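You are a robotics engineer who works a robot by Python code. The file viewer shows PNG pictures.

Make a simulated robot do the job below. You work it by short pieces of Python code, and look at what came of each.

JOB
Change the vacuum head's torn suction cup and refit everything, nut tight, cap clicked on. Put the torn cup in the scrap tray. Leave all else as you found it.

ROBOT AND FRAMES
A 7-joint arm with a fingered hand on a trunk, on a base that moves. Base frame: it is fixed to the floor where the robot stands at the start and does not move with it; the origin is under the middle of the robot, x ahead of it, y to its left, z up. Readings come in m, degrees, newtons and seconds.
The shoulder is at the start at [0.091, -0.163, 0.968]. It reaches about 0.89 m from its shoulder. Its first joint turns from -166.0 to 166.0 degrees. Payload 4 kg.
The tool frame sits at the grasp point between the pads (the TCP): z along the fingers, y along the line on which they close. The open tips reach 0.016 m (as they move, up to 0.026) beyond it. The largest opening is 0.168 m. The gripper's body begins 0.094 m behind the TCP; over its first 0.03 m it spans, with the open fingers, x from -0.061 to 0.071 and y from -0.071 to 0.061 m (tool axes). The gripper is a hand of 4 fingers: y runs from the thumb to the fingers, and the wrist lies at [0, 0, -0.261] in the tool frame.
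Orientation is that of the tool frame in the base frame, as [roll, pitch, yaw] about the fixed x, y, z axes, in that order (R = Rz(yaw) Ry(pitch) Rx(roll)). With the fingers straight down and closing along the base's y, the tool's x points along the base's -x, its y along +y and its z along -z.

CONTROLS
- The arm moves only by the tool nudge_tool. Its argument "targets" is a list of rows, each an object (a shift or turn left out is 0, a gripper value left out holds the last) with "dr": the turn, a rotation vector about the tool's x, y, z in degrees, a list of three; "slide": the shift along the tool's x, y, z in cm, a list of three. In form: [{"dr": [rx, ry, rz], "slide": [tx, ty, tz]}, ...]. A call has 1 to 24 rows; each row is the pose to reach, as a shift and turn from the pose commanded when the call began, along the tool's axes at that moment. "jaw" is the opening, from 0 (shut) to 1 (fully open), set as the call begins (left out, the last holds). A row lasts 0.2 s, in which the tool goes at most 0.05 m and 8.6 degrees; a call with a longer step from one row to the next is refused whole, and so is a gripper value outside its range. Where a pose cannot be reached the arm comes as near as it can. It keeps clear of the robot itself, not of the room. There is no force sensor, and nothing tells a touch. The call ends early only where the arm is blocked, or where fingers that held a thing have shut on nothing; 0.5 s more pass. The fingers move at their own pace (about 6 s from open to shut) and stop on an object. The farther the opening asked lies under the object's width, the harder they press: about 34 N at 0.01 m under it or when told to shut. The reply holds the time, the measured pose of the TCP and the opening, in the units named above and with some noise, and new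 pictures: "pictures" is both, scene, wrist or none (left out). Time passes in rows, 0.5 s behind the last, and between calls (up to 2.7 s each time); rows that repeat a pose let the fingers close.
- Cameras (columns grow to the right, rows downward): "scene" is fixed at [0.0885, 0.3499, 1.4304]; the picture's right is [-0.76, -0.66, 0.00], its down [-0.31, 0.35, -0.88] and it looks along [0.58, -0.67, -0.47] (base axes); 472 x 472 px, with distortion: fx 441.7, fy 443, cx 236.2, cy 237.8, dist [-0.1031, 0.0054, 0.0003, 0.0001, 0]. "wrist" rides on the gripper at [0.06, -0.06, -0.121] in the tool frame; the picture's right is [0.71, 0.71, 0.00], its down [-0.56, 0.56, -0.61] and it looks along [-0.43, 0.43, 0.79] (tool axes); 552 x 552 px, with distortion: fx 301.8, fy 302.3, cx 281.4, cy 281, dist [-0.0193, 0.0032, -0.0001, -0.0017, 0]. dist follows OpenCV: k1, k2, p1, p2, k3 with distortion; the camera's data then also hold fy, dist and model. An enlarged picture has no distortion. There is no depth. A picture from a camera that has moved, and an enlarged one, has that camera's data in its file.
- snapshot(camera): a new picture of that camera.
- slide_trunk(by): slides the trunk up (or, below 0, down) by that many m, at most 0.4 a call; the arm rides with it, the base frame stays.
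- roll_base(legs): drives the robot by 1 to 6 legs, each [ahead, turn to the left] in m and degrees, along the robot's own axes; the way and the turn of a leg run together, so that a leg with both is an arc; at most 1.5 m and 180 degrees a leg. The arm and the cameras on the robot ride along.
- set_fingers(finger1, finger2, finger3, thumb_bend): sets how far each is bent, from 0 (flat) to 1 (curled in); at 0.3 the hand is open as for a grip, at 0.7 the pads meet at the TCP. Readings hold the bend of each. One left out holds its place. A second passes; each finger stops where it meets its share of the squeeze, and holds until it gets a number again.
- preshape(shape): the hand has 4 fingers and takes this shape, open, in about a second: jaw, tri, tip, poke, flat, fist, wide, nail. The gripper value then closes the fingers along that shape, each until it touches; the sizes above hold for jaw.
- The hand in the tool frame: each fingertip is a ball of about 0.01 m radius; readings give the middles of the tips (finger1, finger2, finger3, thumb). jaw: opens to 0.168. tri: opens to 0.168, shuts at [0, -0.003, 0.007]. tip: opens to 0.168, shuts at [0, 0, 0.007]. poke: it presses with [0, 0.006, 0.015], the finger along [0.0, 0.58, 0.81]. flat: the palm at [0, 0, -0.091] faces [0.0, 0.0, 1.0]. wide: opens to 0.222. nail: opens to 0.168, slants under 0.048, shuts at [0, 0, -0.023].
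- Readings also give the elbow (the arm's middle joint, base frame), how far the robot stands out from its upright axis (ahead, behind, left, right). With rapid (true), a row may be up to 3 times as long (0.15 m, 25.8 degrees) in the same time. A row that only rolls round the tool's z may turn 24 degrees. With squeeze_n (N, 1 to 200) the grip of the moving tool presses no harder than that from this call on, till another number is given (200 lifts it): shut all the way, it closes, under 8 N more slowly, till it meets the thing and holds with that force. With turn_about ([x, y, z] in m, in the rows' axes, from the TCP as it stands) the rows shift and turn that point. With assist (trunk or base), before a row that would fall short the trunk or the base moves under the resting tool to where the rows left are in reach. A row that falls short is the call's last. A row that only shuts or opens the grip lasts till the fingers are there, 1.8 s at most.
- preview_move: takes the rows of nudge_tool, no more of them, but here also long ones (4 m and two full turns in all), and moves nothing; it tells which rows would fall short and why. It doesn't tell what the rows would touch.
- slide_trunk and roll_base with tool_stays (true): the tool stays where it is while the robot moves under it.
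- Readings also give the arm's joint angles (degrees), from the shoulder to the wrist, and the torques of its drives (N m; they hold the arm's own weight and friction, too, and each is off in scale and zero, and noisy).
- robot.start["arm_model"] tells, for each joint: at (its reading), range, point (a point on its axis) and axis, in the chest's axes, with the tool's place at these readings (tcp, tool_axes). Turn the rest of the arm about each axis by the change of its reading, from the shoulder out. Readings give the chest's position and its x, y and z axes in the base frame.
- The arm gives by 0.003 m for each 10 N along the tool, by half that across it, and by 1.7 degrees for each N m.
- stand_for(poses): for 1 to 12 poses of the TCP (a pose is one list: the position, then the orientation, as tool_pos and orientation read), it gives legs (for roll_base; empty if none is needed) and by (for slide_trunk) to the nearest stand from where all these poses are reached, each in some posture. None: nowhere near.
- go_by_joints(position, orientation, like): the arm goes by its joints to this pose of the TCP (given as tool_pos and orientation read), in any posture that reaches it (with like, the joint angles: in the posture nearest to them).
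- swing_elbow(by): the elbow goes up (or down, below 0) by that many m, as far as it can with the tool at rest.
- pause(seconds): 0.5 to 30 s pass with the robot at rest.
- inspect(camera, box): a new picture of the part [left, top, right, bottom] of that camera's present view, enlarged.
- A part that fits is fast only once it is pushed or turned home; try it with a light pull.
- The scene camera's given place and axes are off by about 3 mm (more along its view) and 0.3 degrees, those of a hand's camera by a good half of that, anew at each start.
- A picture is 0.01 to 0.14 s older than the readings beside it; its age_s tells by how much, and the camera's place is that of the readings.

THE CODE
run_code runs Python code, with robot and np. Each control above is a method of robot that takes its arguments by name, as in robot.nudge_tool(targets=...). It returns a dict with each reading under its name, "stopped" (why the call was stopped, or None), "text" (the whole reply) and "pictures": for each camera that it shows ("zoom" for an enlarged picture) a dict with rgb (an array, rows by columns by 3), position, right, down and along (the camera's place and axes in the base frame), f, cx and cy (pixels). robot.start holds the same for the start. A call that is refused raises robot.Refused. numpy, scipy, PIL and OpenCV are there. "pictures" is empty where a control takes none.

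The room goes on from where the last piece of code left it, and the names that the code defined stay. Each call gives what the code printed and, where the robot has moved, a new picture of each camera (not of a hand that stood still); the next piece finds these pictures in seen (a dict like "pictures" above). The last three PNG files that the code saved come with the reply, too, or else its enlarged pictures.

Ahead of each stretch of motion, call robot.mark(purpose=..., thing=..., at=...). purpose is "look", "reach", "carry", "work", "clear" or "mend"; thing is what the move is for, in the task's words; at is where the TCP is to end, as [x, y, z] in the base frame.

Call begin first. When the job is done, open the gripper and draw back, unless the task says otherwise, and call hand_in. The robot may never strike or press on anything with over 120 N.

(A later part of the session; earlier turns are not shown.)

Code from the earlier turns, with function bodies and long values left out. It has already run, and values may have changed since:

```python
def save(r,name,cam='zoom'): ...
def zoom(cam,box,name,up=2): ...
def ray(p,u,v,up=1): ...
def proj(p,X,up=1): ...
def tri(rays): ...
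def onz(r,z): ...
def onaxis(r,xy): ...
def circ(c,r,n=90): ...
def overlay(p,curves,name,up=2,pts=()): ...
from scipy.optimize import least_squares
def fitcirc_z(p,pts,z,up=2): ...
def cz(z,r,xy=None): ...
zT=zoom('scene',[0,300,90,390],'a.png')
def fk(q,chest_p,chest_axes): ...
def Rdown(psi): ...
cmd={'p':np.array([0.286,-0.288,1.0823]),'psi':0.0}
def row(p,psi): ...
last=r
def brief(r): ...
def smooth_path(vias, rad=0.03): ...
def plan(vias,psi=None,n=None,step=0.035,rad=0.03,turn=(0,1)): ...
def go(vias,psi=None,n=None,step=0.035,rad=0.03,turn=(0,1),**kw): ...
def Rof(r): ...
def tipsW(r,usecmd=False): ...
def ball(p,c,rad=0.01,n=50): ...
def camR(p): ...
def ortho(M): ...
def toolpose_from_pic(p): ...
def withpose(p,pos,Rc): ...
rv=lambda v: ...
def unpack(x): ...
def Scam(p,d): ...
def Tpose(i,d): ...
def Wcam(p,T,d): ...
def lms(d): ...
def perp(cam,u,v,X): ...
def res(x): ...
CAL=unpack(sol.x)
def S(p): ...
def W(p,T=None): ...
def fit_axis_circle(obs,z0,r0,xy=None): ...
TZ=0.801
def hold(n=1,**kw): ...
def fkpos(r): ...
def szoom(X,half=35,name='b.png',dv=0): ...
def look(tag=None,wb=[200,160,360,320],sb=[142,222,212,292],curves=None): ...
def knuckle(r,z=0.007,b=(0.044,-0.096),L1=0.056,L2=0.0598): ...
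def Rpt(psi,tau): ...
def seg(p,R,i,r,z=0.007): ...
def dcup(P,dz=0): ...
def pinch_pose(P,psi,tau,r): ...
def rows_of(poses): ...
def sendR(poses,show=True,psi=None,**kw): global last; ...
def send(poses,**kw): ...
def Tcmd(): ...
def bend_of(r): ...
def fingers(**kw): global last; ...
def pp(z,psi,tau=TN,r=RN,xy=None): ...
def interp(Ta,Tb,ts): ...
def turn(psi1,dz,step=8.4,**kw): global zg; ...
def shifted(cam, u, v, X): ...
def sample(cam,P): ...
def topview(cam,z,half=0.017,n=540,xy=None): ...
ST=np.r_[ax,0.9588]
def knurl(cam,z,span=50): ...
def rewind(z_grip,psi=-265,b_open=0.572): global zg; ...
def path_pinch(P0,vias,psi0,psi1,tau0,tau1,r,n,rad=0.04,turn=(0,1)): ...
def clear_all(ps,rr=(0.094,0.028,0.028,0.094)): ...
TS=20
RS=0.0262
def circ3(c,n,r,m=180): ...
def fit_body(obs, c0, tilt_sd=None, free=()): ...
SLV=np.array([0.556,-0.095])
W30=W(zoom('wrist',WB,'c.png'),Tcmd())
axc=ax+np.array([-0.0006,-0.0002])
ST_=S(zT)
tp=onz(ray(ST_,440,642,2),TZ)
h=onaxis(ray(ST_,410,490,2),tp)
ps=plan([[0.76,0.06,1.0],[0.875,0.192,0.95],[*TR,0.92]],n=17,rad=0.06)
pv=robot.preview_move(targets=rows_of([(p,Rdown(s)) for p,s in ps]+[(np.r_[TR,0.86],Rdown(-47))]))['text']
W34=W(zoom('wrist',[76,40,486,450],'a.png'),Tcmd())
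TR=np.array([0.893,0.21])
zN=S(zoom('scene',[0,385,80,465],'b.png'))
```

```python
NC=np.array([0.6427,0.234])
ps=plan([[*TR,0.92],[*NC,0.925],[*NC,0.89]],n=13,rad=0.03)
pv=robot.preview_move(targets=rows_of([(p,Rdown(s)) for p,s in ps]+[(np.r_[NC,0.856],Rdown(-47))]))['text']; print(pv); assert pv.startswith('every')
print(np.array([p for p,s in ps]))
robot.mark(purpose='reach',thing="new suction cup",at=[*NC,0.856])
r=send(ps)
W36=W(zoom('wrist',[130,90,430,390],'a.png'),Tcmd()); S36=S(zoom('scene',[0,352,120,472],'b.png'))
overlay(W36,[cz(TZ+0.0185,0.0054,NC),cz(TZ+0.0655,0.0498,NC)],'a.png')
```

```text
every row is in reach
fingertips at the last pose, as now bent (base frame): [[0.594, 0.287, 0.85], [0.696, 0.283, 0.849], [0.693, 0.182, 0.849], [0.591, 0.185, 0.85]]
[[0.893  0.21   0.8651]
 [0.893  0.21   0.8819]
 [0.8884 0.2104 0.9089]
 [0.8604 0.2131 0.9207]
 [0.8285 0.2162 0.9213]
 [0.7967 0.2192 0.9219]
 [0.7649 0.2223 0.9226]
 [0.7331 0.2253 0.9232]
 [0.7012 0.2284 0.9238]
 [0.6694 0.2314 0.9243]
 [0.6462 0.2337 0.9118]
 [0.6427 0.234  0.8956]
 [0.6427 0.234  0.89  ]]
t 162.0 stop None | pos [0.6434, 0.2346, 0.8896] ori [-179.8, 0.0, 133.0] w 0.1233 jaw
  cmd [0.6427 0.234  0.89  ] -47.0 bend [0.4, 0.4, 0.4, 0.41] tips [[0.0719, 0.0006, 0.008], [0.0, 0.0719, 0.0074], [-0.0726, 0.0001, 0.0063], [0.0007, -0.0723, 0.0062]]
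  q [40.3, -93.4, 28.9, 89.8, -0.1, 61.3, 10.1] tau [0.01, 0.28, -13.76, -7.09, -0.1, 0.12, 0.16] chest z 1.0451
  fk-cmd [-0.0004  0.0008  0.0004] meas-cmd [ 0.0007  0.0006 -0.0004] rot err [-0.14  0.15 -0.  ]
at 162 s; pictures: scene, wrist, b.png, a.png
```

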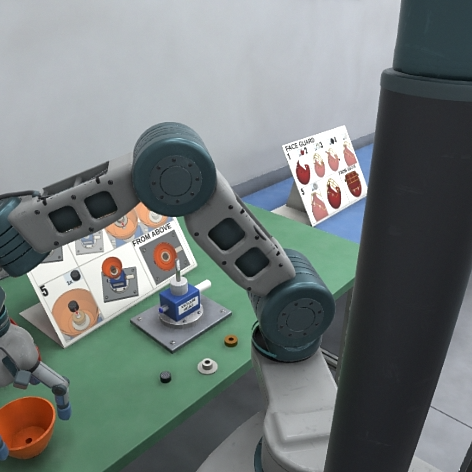

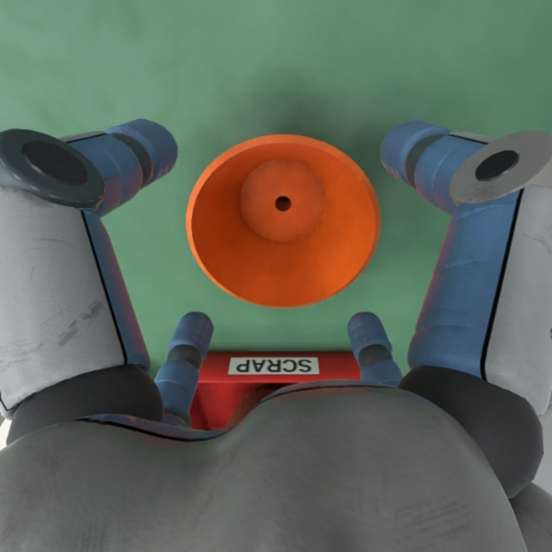

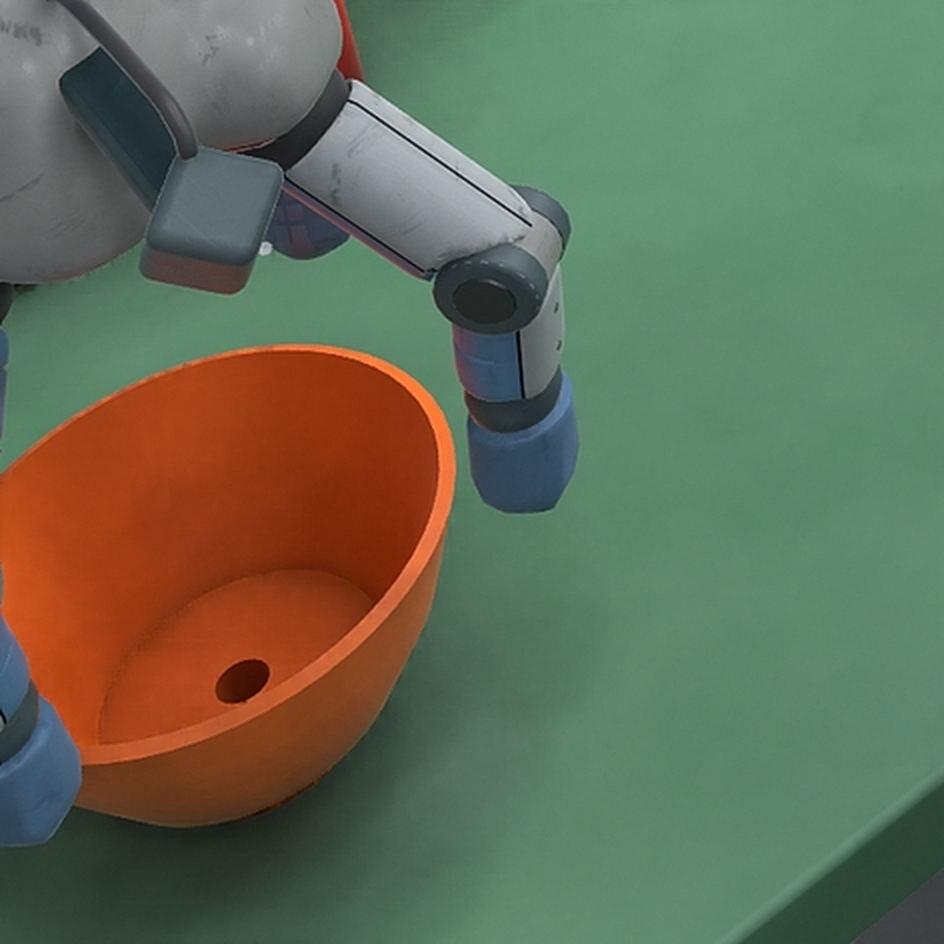

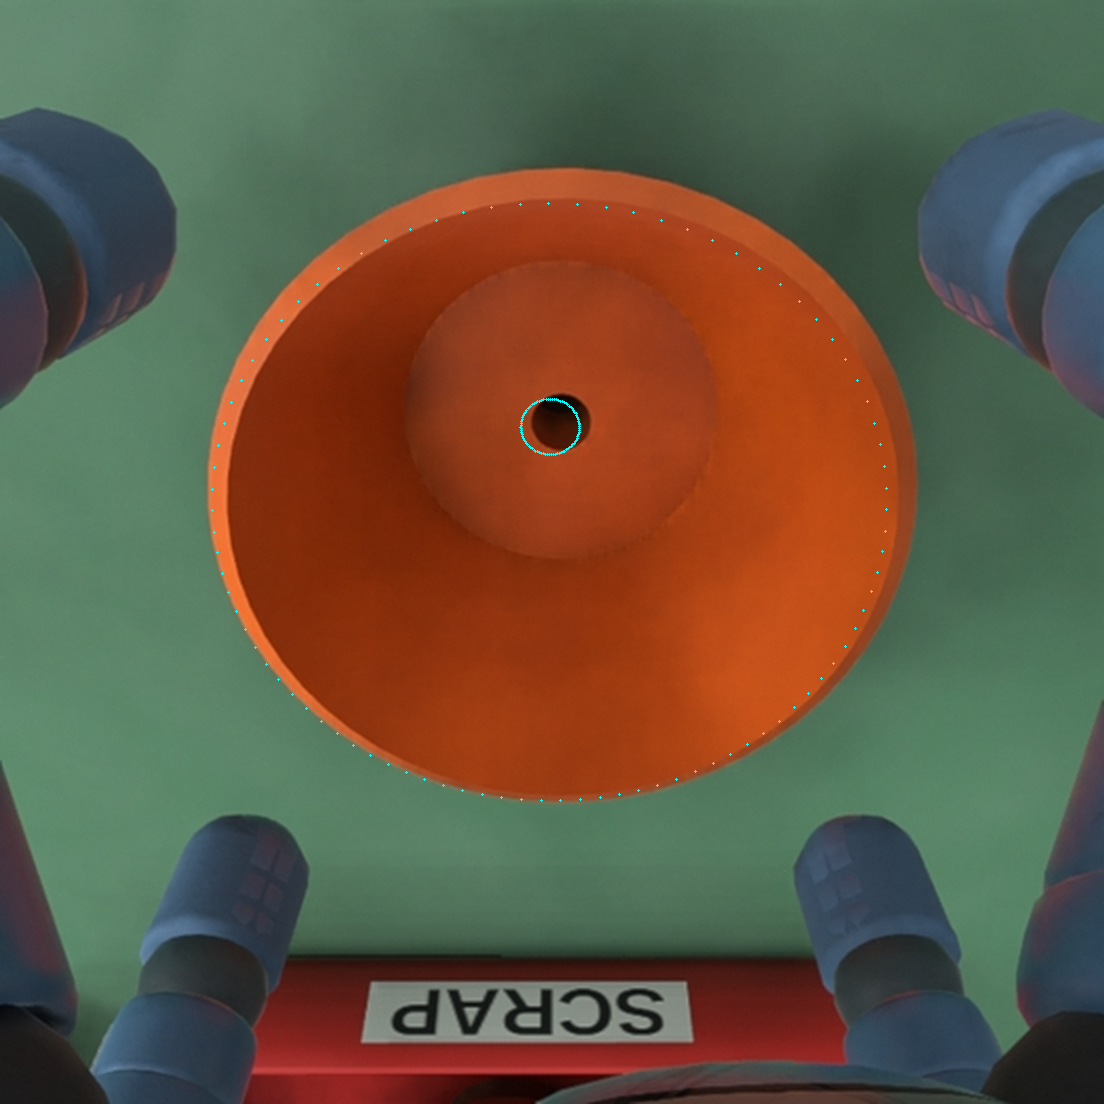

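```python
h=onz(ray(W36,561,422,2),TZ+0.0185); print(h)
NC=h[:2]
r=send([([*NC,z],-47) for z in (0.883,0.870,0.860,0.8563)],jaw=0.69,pictures='none')
robot.mark(purpose='work',thing="new suction cup",at=[*NC,0.8563])
r=hold(1,jaw=0.0,squeeze_n=20)
W37=W(zoom('wrist',[130,110,430,410],'a.png'),Tcmd())
```

```text
[0.6417 0.236  0.8195]
t 163.3 stop None | pos [0.6418, 0.2357, 0.8549] ori [-179.8, -0.1, 133.0] w 0.1167 jaw
  cmd [0.6417 0.236  0.8563] -47.0 bend [0.43, 0.43, 0.43, 0.42] tips [[0.0671, -0.0001, 0.0073], [-0.0003, 0.0672, 0.0073], [-0.0676, 0.0001, 0.0073], [0.0002, -0.067, 0.0073]]
  q [40.3, -93.6, 32.4, 91.6, -0.1, 56.1, 10.3] tau [0.47, -0.45, -14.2, -6.41, -0.02, -0.03, 0.08] chest z 1.0451
  fk-cmd [-0.      0.0008 -0.0003] meas-cmd [ 0.0001 -0.0003 -0.0014] rot err [-0.06  0.21  0.  ]
t 165.1 stop None | pos [0.6418, 0.2356, 0.8547] ori [-179.8, -0.1, 133.0] w 0.0866 jaw
  cmd [0.6417 0.236  0.8563] -47.0 bend [0.5, 0.49, 0.49, 0.49] tips [[0.0522, 0.0005, 0.0068], [0.0004, 0.0535, 0.0068], [-0.0533, 0.0003, 0.0076], [-0.0002, -0.0529, 0.0059]]
  q [40.3, -93.6, 32.4, 91.6, -0.1, 56.0, 10.3] tau [-0.03, 0.04, -14.71, -6.8, 0.02, 0.07, 0.12] chest z 1.0451
  fk-cmd [ 0.0004  0.0011 -0.0003] meas-cmd [ 0.0001 -0.0004 -0.0016] rot err [-0.06  0.21  0.  ]
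at 165 s; pictures: scene, wrist, a.png
```

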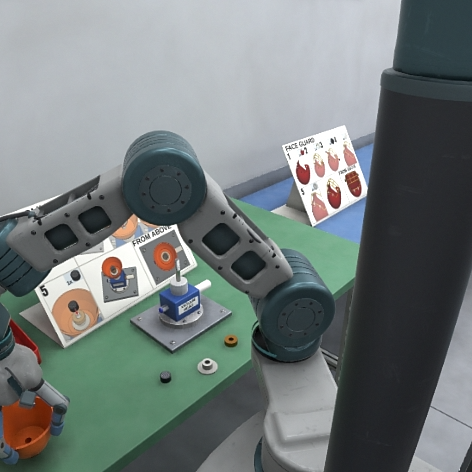

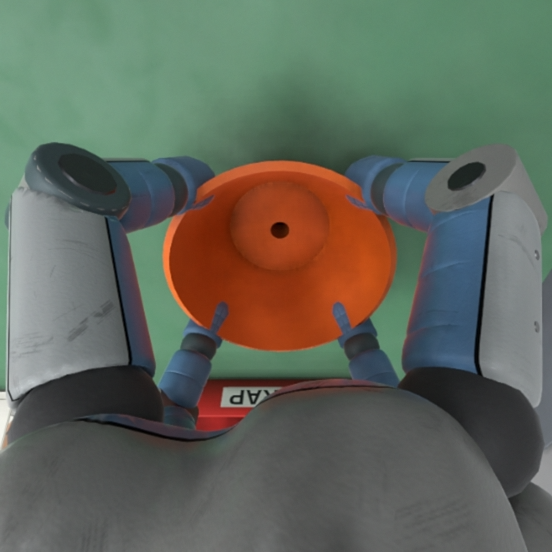

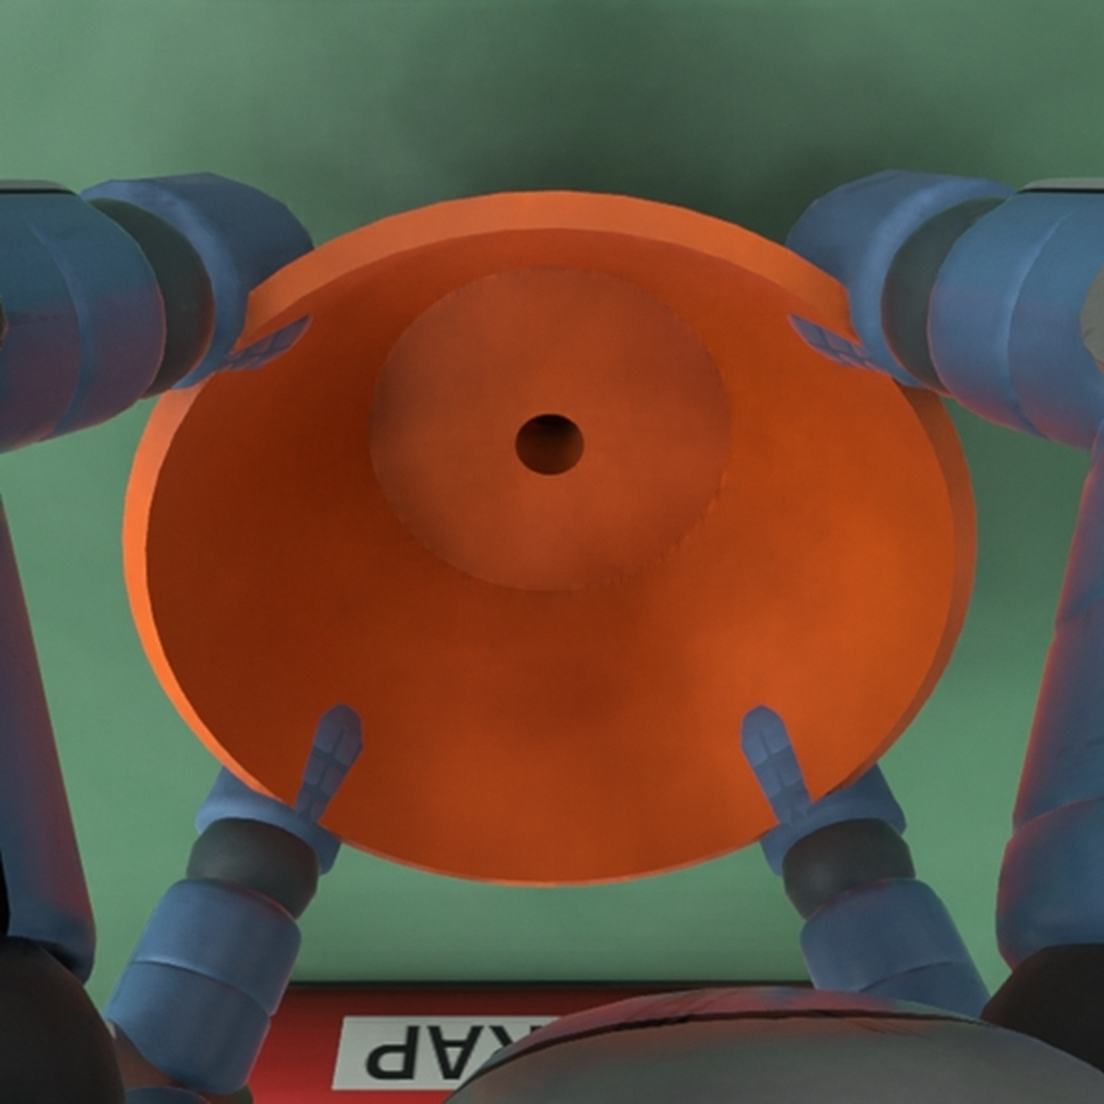

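```python
axn=axc+np.array([-0.0008,0.0008])
ps=plan([[*NC,0.93],[0.69,-0.06,1.045],[*axn,1.04],[*axn,1.022]],n=18,rad=0.05)
pv=robot.preview_move(targets=rows_of([(p,Rdown(s)) for p,s in ps]))['text']; print(pv); assert pv.startswith('every')
print(np.array([p for p,s in ps]))
robot.mark(purpose='carry',thing="new suction cup",at=[*axn,0.96])
r=send(ps)
W38,S38=look(wb=[130,110,430,410],sb=[125,190,235,300])
W38b=W(zoom('wrist',[170,40,390,260],'c.png'),Tcmd())
```

```text
every row is in reach
fingertips at the last pose, as now bent (base frame): [[0.673, -0.128, 1.015], [0.747, -0.129, 1.015], [0.745, -0.205, 1.015], [0.67, -0.201, 1.016]]
[[ 0.6417  0.236   0.8608]
 [ 0.6417  0.236   0.8742]
 [ 0.6419  0.2346  0.8965]
 [ 0.6439  0.2223  0.925 ]
 [ 0.6485  0.1945  0.9459]
 [ 0.6538  0.1619  0.9588]
 [ 0.6591  0.1292  0.9715]
 [ 0.6645  0.0965  0.9842]
 [ 0.6698  0.0638  0.9969]
 [ 0.6751  0.0311  1.0096]
 [ 0.6805 -0.0016  1.0223]
 [ 0.6859 -0.0346  1.034 ]
 [ 0.6914 -0.0689  1.0411]
 [ 0.6971 -0.1038  1.0428]
 [ 0.7021 -0.1347  1.0407]
 [ 0.7055 -0.1561  1.0354]
 [ 0.707  -0.1654  1.0265]
 [ 0.7071 -0.1658  1.022 ]]
t 169.1 stop None | pos [0.7074, -0.1653, 1.0203] ori [-179.8, -0.1, 133.0] w 0.0866 jaw
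  cmd [ 0.7071 -0.1658  1.022 ] -47.0 bend [0.5, 0.49, 0.49, 0.49] tips [[0.0522, 0.0005, 0.0068], [0.0004, 0.0535, 0.0068], [-0.0533, 0.0003, 0.0076], [-0.0002, -0.0529, 0.0059]]
  q [68.8, -67.0, 14.3, 84.4, -0.3, 81.4, -44.5] tau [0.12, -0.7, -12.0, -7.18, 0.09, 0.01, 0.09] chest z 1.0451
  fk-cmd [ 0.0004  0.0001 -0.0003] meas-cmd [ 0.0003  0.0005 -0.0017] rot err [-0.06  0.21  0.  ]
at 169 s; pictures: scene, wrist, a.png, b.png, c.png
```

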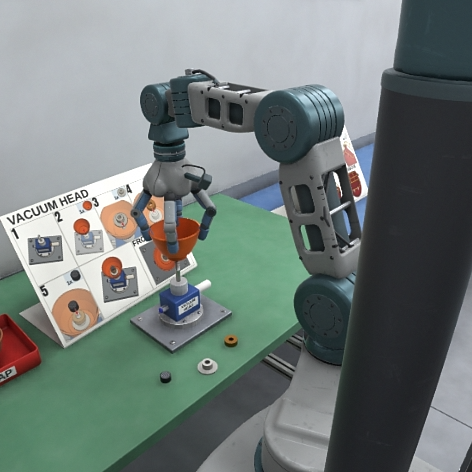

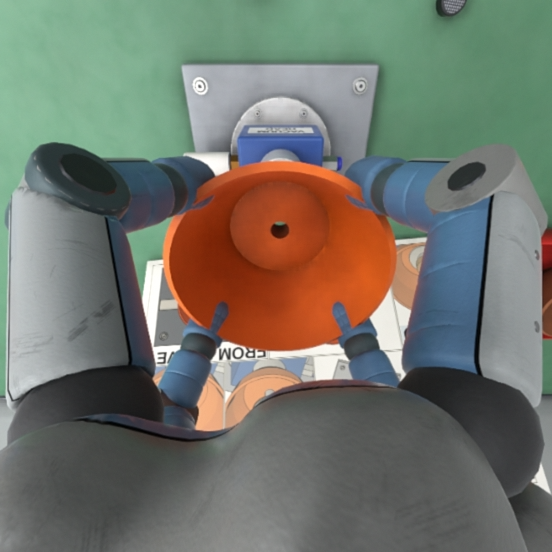

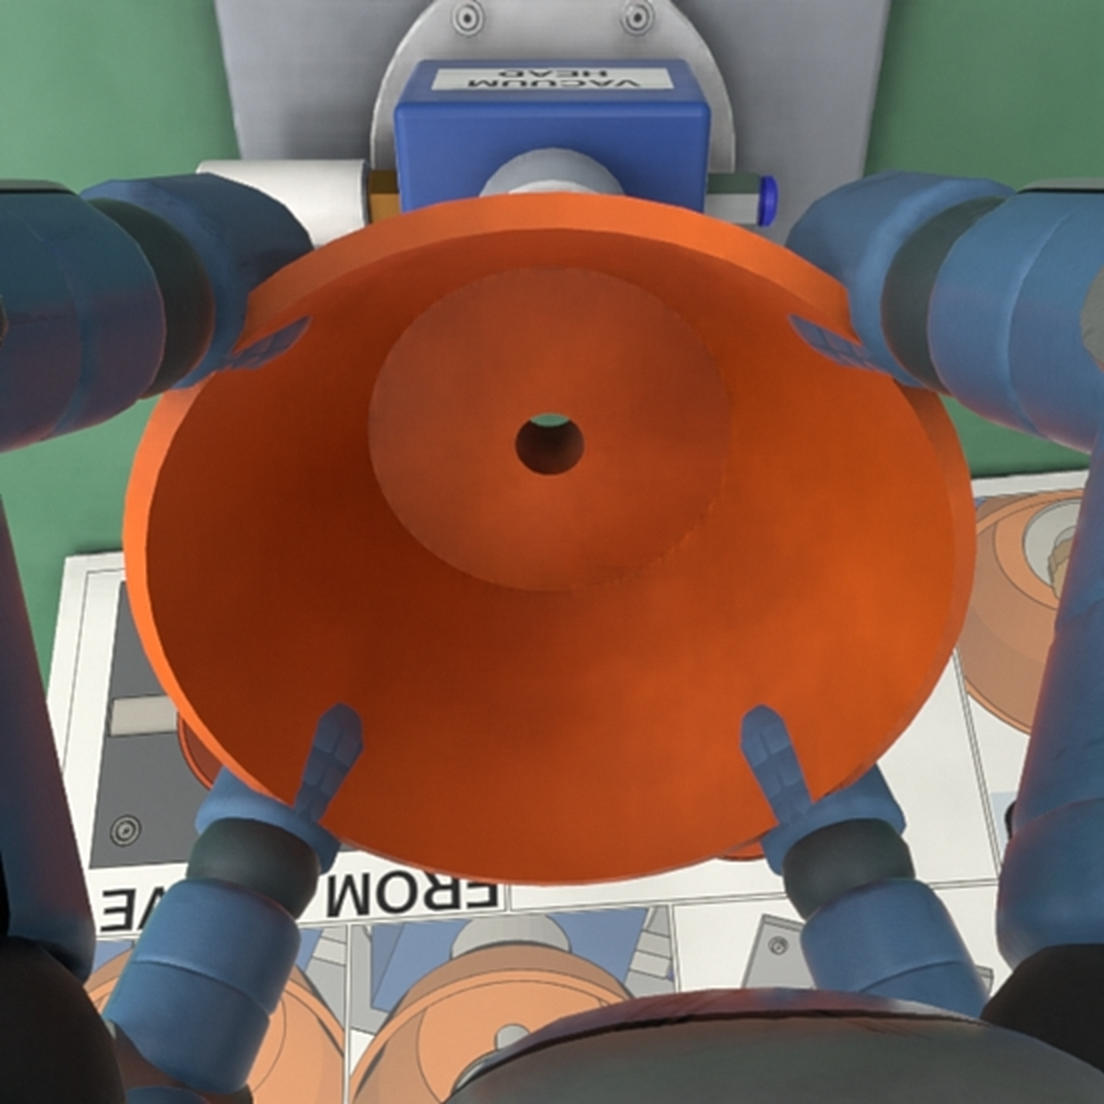

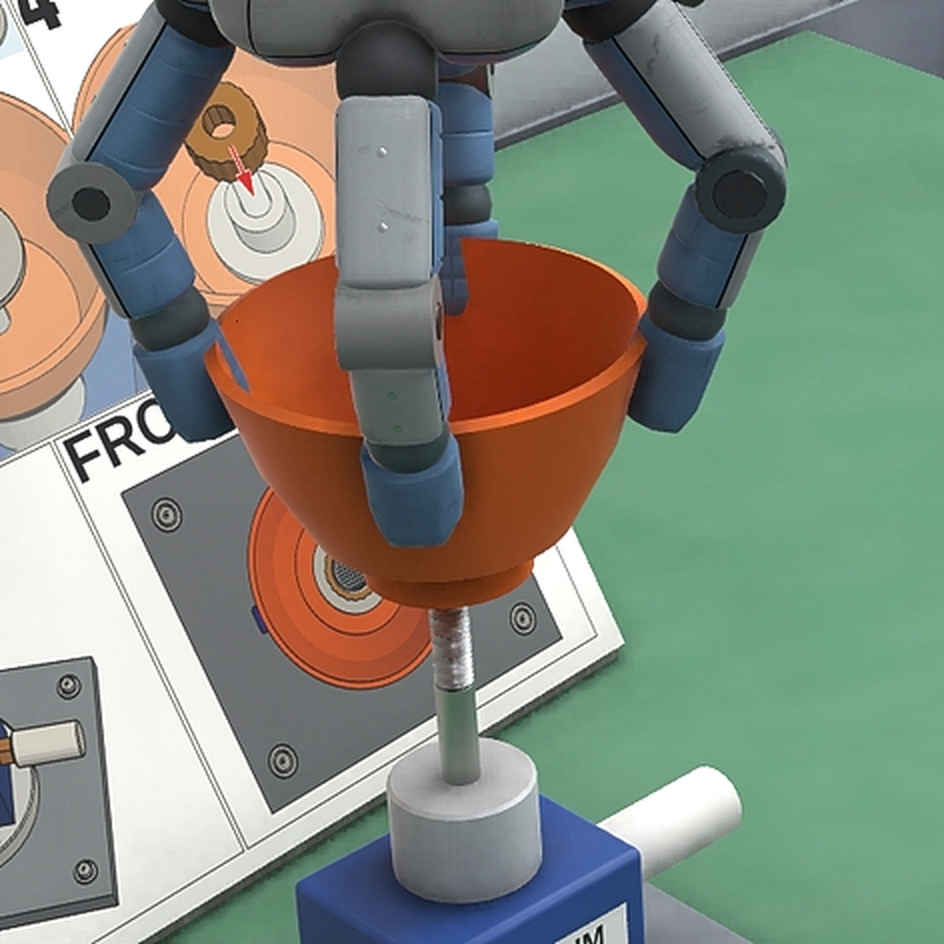

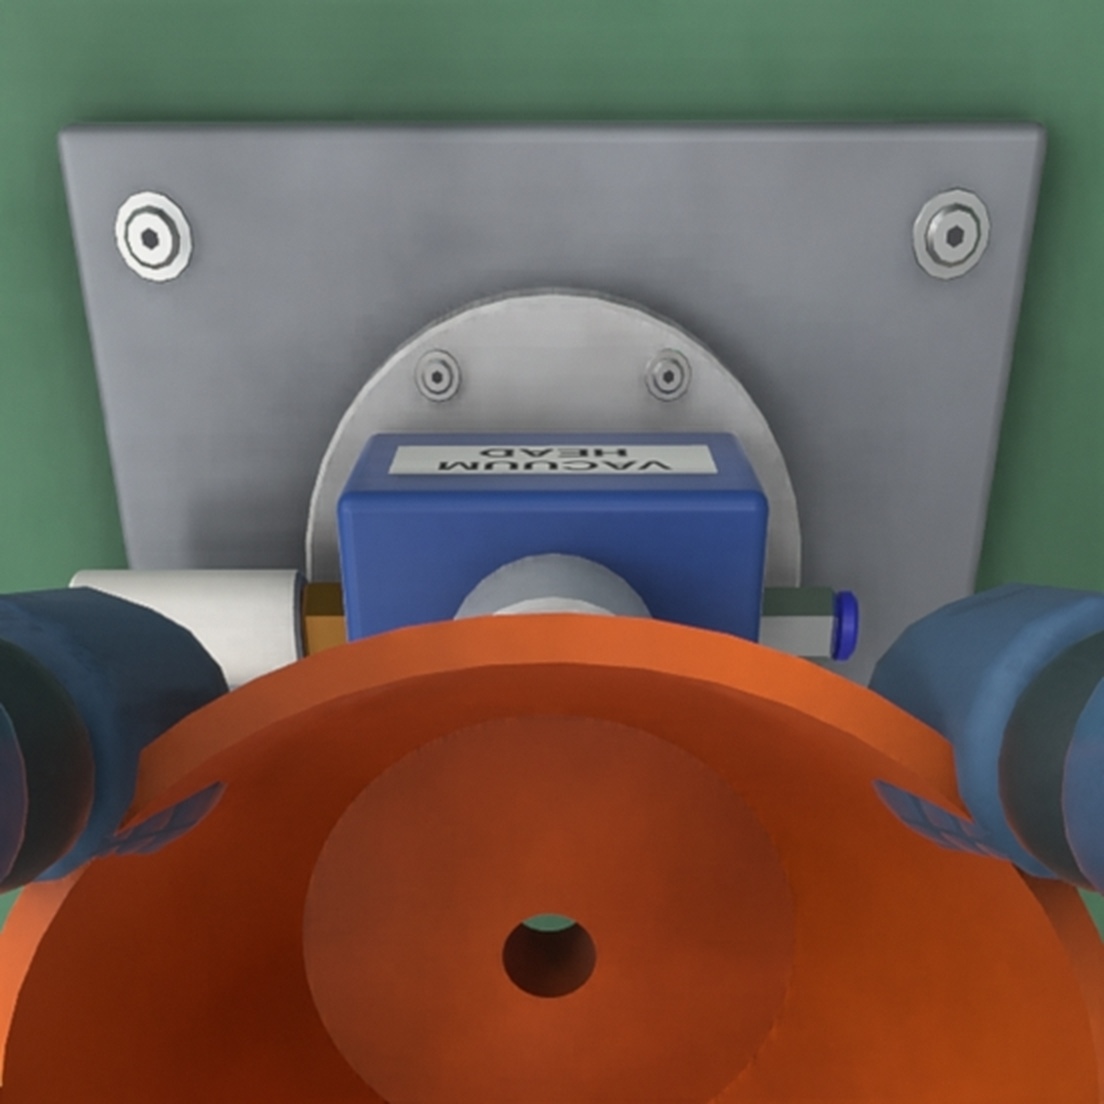

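```python
LM=lms(CAL); LM['st']=ST
def pnp(obs,sd_t=0.001,sd_r=0.2):
    # obs: (cam,name,u,v); correct the tool pose about the TCP
    c=cmd['p'].copy()
    def mv(cam,x): 
        Rr=rv(x[3:]); return withpose(cam,c+x[:3]+Rr@(cam['position']-c),Rr@camR(cam))
    def f(x): return np.r_[np.concatenate([perp(mv(cam,x),u,v,LM[n]) for cam,n,u,v in obs])/0.0002,x[:3]/sd_t,x[3:]/np.radians(sd_r)]
    s=least_squares(f,np.zeros(6),x_scale=0.001); print('pnp dt',s.x[:3],'dr',np.degrees(s.x[3:]).round(2),'res',np.abs(s.fun[:-6]).max().round(1))
    return lambda cam: mv(cam,s.x)
fix=pnp([(W38b,'A',150,238),(W38b,'B',955,236),(W38b,'sa',437,377),(W38b,'sb',669,376)])
Wf=fix(W38); Wfb=fix(W38b)
S38b=S(zoom('scene',[158,240,198,280],'b.png'))
cupfit=fit_body([(Wfb,0.0185,0.0054,[(502,955),(596,955),(549,913),(549,997)]),(Wfb,0,0.0054,[(549,931)]),(Wf,0.0655,'rr',[(147,540),(953,540),(550,228),(550,881)]),
  (S38,0,0.0207,[(450,609),(367,578),(533,570)])],[0.7085,-0.1664,0.966],tilt_sd=1,free={'rr':0.0498})
print(cupfit)
overlay(S38b,[cz(cupfit[0][2],0.0207),cz(0.9555,0.005),cz(0.935,0.005)],'b.png')
```

```text
pnp dt [-0.0001 -0.0008 -0.0005] dr [-0.1   0.01 -0.06] res 0.6
(array([ 0.7076, -0.1671,  0.9666]), array([-0.1,  0.7]), {'rr': np.float64(0.0495)}, 0.00023)
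at 169 s; pictures: b.png
```

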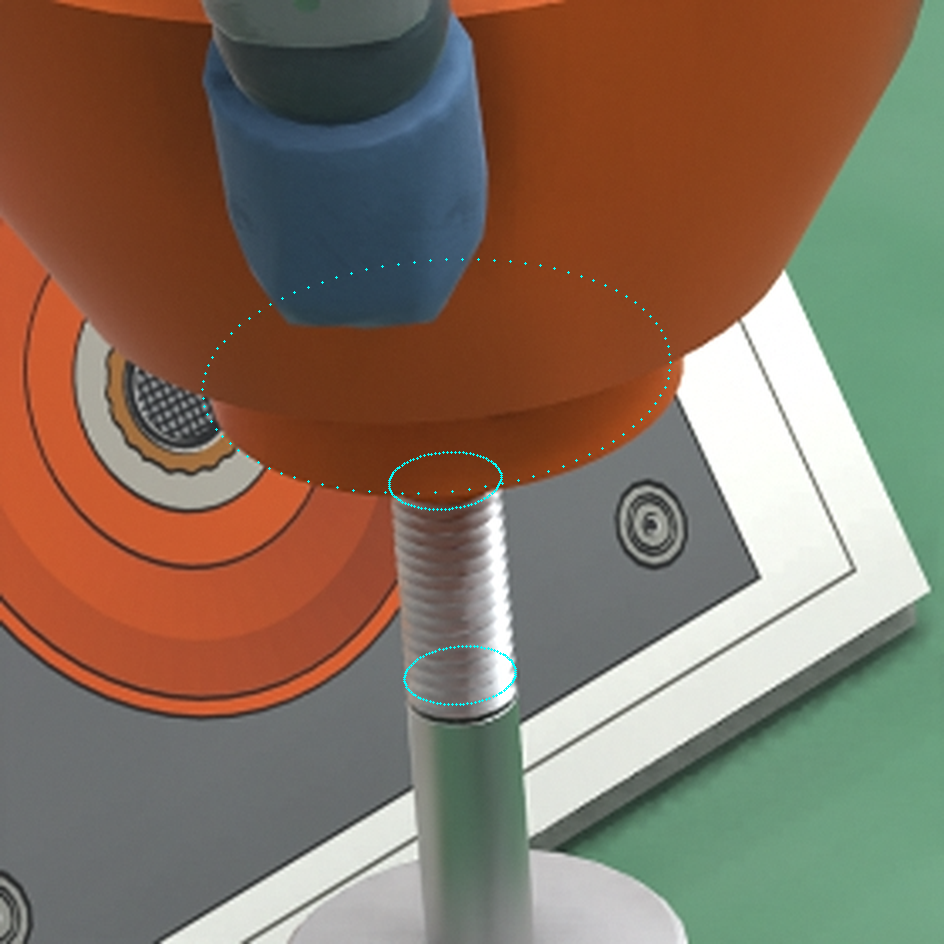

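```python
axn=axn+np.array([0.0008,0.0006])
t0=last['joint torques']
r=send([([*axn,z],-47) for z in (1.019,1.016,1.013,1.010,1.006)],pictures='none')
if r['joint torques'][2]<t0[2]+1.2 and r['joint torques'][3]<t0[3]+1.2:
    r=send([([*axn,z],-47) for z in (1.001,0.993,0.984,0.975,0.968,0.963,0.960,0.958)],pictures='none')
W39,S39=look(wb=[130,110,430,410],sb=[125,200,235,310],curves=[cz(0.9588,0.004)])
```

```text
t 170.5 stop None | pos [0.7083, -0.1643, 1.0063] ori [-179.8, -0.1, 133.0] w 0.0866 jaw
  cmd [ 0.7079 -0.1652  1.006 ] -47.0 bend [0.5, 0.49, 0.49, 0.49] tips [[0.0522, 0.0005, 0.0068], [0.0004, 0.0535, 0.0068], [-0.0533, 0.0003, 0.0076], [-0.0002, -0.0529, 0.0059]]
  q [69.2, -67.8, 14.9, 86.6, 0.1, 78.5, -44.6] tau [0.11, -0.35, -11.83, -7.29, 0.04, -0.11, 0.07] chest z 1.0451
  fk-cmd [0.0007 0.0009 0.0006] meas-cmd [0.0004 0.0009 0.0003] rot err [-0.06  0.21  0.  ]
t 172.6 stop None | pos [0.7081, -0.1652, 0.9597] ori [180.0, 0.0, 133.1] w 0.0866 jaw
  cmd [ 0.7079 -0.1652  0.958 ] -47.0 bend [0.5, 0.49, 0.49, 0.49] tips [[0.0523, 0.0003, 0.0058], [0.0004, 0.0535, 0.0068], [-0.0533, 0.0003, 0.0076], [-0.0002, -0.0529, 0.0059]]
  q [70.7, -69.4, 17.3, 92.7, -0.1, 69.9, -44.3] tau [-0.15, -0.51, -10.27, -5.79, -0.2, -0.24, 0.15] chest z 1.0452
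  fk-cmd [0.0005 0.0005 0.0021] meas-cmd [0.0002 0.     0.0017] rot err [ 0.  -0.   0.1]
at 173 s; pictures: scene, wrist, b.png, a.png
```

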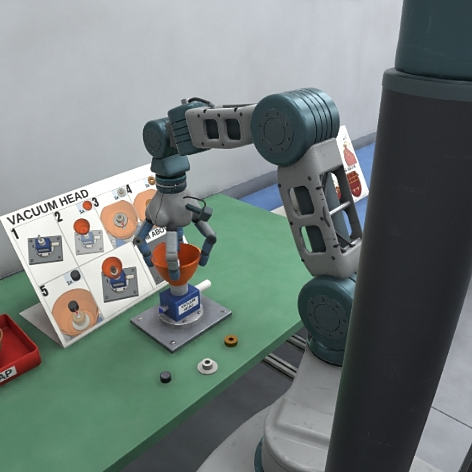

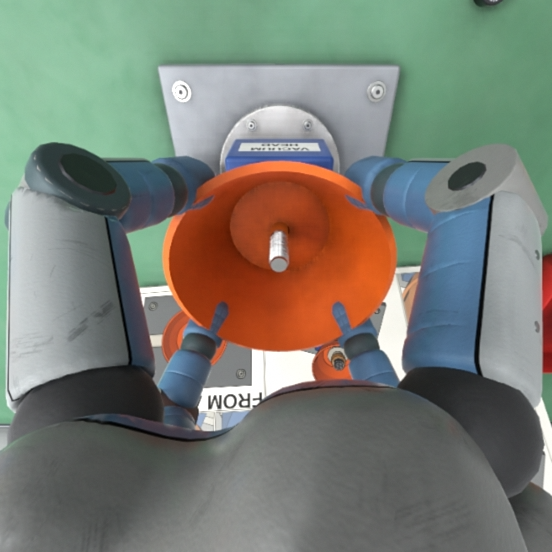

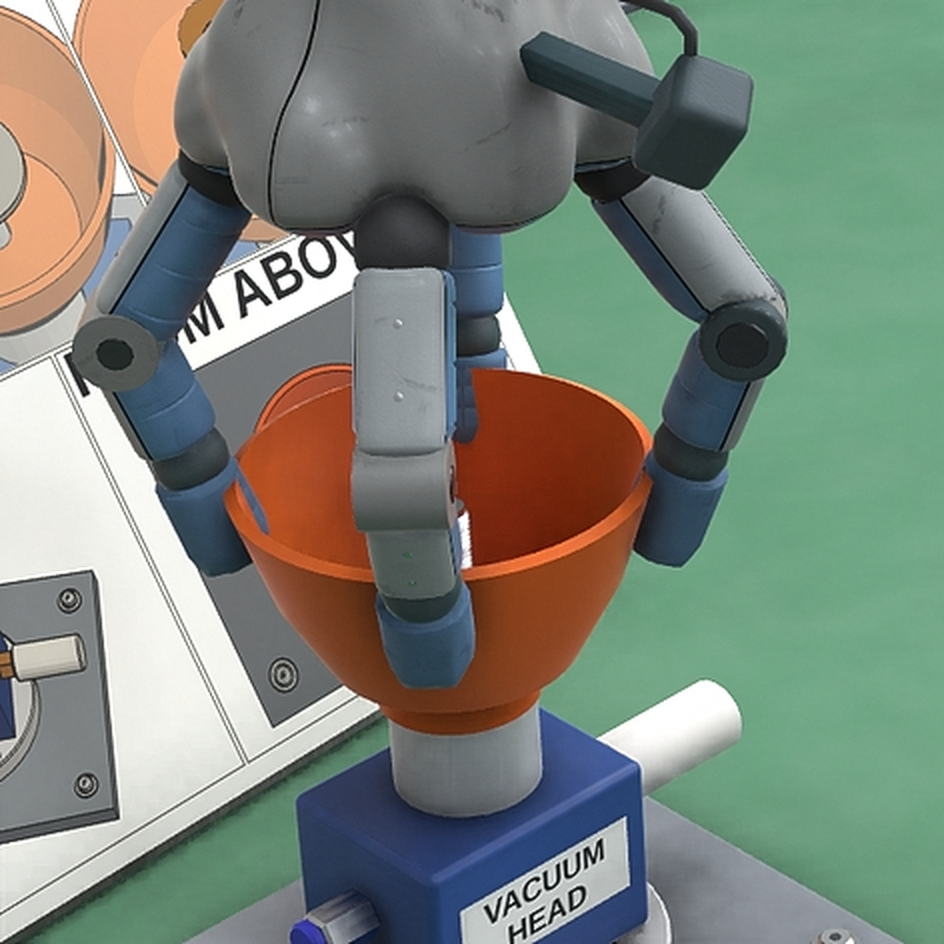

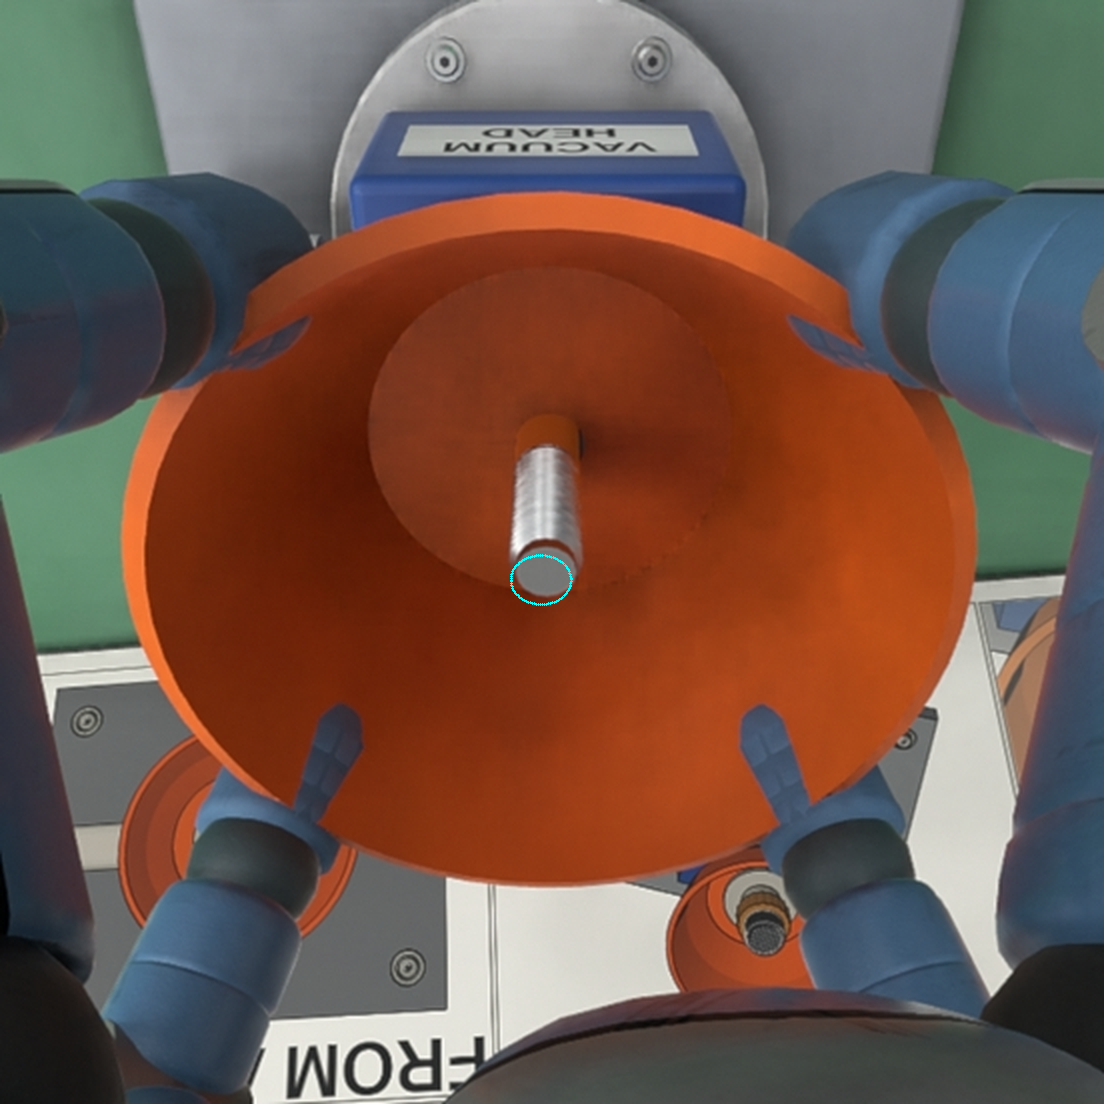

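```python
sf=fit_body([(W30,0,0.02,[(545,298),(400,331),(690,329)]),(W30,0.0029,0.02,[(545,325),(329,445),(762,445),(390,535),(700,537)]),(W30,0.0149,0.0104,[(427,570),(663,570),(545,508),(545,632)]),(W30,0.0149,0.0054,[(484,572),(606,572),(545,540),(545,604)])],[*SLV,TZ],tilt_sd=0.2)
print(sf, onz(ray(W30,545,572,2),TZ+0.0149))
SLVm=onz(ray(W30,545,572,2),TZ+0.0149)[:2]
robot.mark(purpose='clear',thing="new suction cup",at=[*axn,1.005])
r=send([([*axn,0.9595],-47)],jaw=1.0,pictures='none')
o_=Rdown(-47)@np.array([-RS/2,RS/2,0.007]); P0=cmd['p']+o_
ps=path_pinch(P0,[[*P0[:2],1.01],[0.575,-0.10,1.0],[0.55,SLVm[1],0.90]],-47,-47,0,TS,RS,13,rad=0.035,turn=(0.35,1))
pv=robot.preview_move(targets=rows_of(ps+[pp(0.813,-47,TS,RS,SLVm)]))['text']; print(pv,clear_all(ps[1:],(0.094,)*4))
for T in ps: print(T[0],[round(dcup(seg(T[0],T[1],i,0.094)),3) for i in range(4)],seg(T[0],T[1],2,0.094)[0])
```

```text
(array([ 0.556 , -0.0956,  0.7997]), array([ 0.1, -0. ]), {}, 8e-05) [ 0.5538 -0.0955  0.8159]
t 173.3 stop None | pos [0.7089, -0.1654, 0.9594] ori [-179.9, -0.1, 133.1] w 0.0956 jaw
  cmd [ 0.7079 -0.1652  0.9595] -47.0 bend [0.48, 0.47, 0.47, 0.47] tips [[0.0568, -0.0004, 0.0067], [0.0003, 0.0578, 0.0072], [-0.0582, -0.0001, 0.0078], [-0.0001, -0.0572, 0.0057]]
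  q [70.6, -69.3, 17.4, 92.6, 0.0, 70.1, -44.3] tau [-0.19, -0.3, -11.59, -7.22, 0.12, -0.02, 0.1] chest z 1.045
  fk-cmd [0.0006 0.0004 0.    ] meas-cmd [ 0.001  -0.0002 -0.0001] rot err [0.   0.14 0.1 ]
every row is in reach
fingertips at the last pose, as now bent (base frame): [[0.501, -0.053, 0.793], [0.578, -0.054, 0.821], [0.575, -0.138, 0.821], [0.497, -0.134, 0.793]] [np.float64(0.0443), np.float64(0.0435), np.float64(0.0373), np.float64(0.0428)]
[ 0.7079 -0.1652  0.9647] [np.float64(0.04), np.float64(0.039), np.float64(0.037), np.float64(0.038)] [ 0.772  -0.2339  0.9577]
[ 0.7079 -0.1652  0.9804] [np.float64(0.044), np.float64(0.043), np.float64(0.042), np.float64(0.043)] [ 0.772  -0.2339  0.9734]
[ 0.702  -0.1626  1.0051] [np.float64(0.058), np.float64(0.051), np.float64(0.046), np.float64(0.054)] [ 0.7661 -0.2314  0.9981]
[ 0.6773 -0.1519  1.0149] [np.float64(0.086), np.float64(0.053), np.float64(0.04), np.float64(0.072)] [ 0.7414 -0.2206  1.0079]
[ 0.6498 -0.14    1.0128] [np.float64(0.111), np.float64(0.055), np.float64(0.038), np.float64(0.09)] [ 0.714  -0.2087  1.0071]
[ 0.6222 -0.1281  1.0102] [np.float64(0.137), np.float64(0.066), np.float64(0.039), np.float64(0.111)] [ 0.6866 -0.1968  1.0072]
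[ 0.5946 -0.1162  1.0076] [np.float64(0.165), np.float64(0.082), np.float64(0.037), np.float64(0.134)] [ 0.6591 -0.1849  1.0074]
[ 0.5677 -0.1048  1.0008] [np.float64(0.191), np.float64(0.1), np.float64(0.043), np.float64(0.159)] [ 0.6322 -0.1736  1.0033]
[ 0.5497 -0.0984  0.9778] [np.float64(0.206), np.float64(0.111), np.float64(0.047), np.float64(0.175)] [ 0.6139 -0.1672  0.983 ]
[ 0.5418 -0.0969  0.9482] [np.float64(0.211), np.float64(0.117), np.float64(0.055), np.float64(0.183)] [ 0.6058 -0.1656  0.9562]
[ 0.5354 -0.0957  0.9221] [np.float64(0.219), np.float64(0.125), np.float64(0.068), np.float64(0.191)] [ 0.599  -0.1645  0.9329]
[ 0.5315 -0.095   0.9061] [np.float64(0.226), np.float64(0.132), np.float64(0.076), np.float64(0.199)] [ 0.5946 -0.1638  0.9196]
[ 0.5302 -0.0948  0.9002] [np.float64(0.229), np.float64(0.135), np.float64(0.079), np.float64(0.203)] [ 0.5927 -0.1635  0.9164]
at 173 s; pictures: scene, wrist
```

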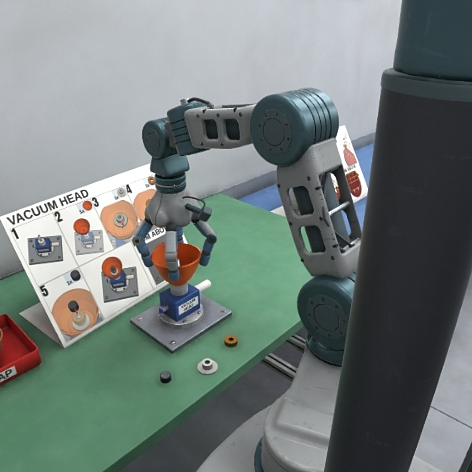

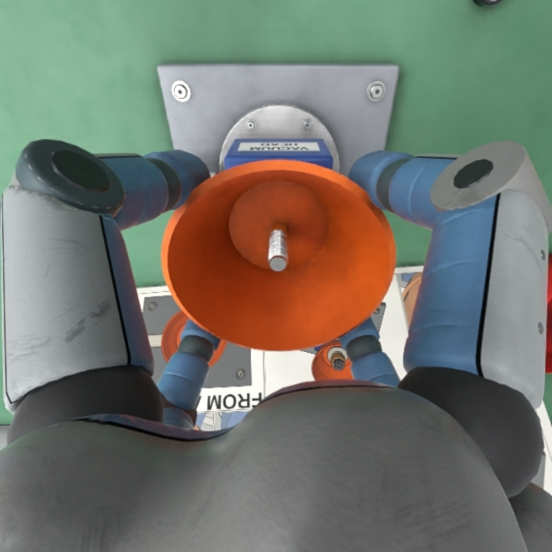

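```python
SLVm=np.array([0.5555,-0.0956])
ps=[Tcmd()]*2+path_pinch(P0,[[*P0[:2],1.01],[0.575,-0.10,1.0],[0.552,SLVm[1],0.88]],-47,-47,0,TS,RS,15,rad=0.035,turn=(0.35,1))
pv=robot.preview_move(targets=rows_of(ps+[pp(0.813,-47,TS,RS,SLVm)]))['text']; print(pv,clear_all(ps[3:],(0.094,)*4)); assert pv.startswith('every')
robot.mark(purpose='reach',thing="flanged sleeve",at=list(pp(0.812,-47,TS,RS,SLVm)[0]))
r=sendR(ps,pictures='none',squeeze_n=34)
r=fingers(finger2=0.595,finger3=0.595)
W40=W(zoom('wrist',[190,130,370,310],'a.png'),Tcmd()); S40=S(szoom([*SLV,0.83],45,'b.png'))
overlay(W40,[cz(0.7997+0.0149,0.0054,SLVm),cz(0.7997+0.0029,0.02,SLVm)],'a.png')
S40c=S(zoom('scene',[140,230,215,305],'c.png'))
```

```text
every row is in reach
fingertips at the last pose, as now bent (base frame): [[0.48, -0.028, 0.784], [0.602, -0.033, 0.828], [0.597, -0.161, 0.828], [0.475, -0.158, 0.784]] [np.float64(0.0431), np.float64(0.0422), np.float64(0.0369), np.float64(0.0415)]
t 177.6 stop None | pos [0.533, -0.0953, 0.8803] ori [165.7, 13.8, 131.1] w 0.1673 jaw
  cmd [ 0.5322 -0.0949  0.8802] -47.0 bend [0.3, 0.3, 0.3, 0.3] tips [[0.0934, 0.0003, 0.0072], [0.0002, 0.0927, 0.0069], [-0.0933, 0.0002, 0.0062], [0.0002, -0.0935, 0.0072]]
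  q [102.9, -123.1, -5.5, 142.5, 8.0, 24.4, -27.2] tau [-0.05, 0.29, -6.69, -6.57, 0.19, -0.37, 0.07] chest z 1.0453
  fk-cmd [-0.0003  0.0012 -0.0004] meas-cmd [ 0.0008 -0.0004  0.0001] rot err [ 0.06  0.23 -0.15]
t 178.8 stop None | pos [0.5329, -0.0955, 0.8803] ori [165.6, 13.7, 131.1] w 0.1169 fingers
  cmd [ 0.5322 -0.0949  0.8802] -47.0 bend [0.3, 0.52, 0.51, 0.3] tips [[0.0934, 0.0003, 0.0072], [0.0006, 0.0454, 0.0134], [-0.0469, -0.0002, 0.0126], [0.0002, -0.0935, 0.0072]]
  q [102.8, -122.9, -5.6, 142.4, 7.9, 24.5, -27.3] tau [0.2, -0.05, -6.53, -6.2, 0.3, -0.45, 0.1] chest z 1.0452
at 179 s; pictures: scene, wrist, b.png, a.png, c.png
```

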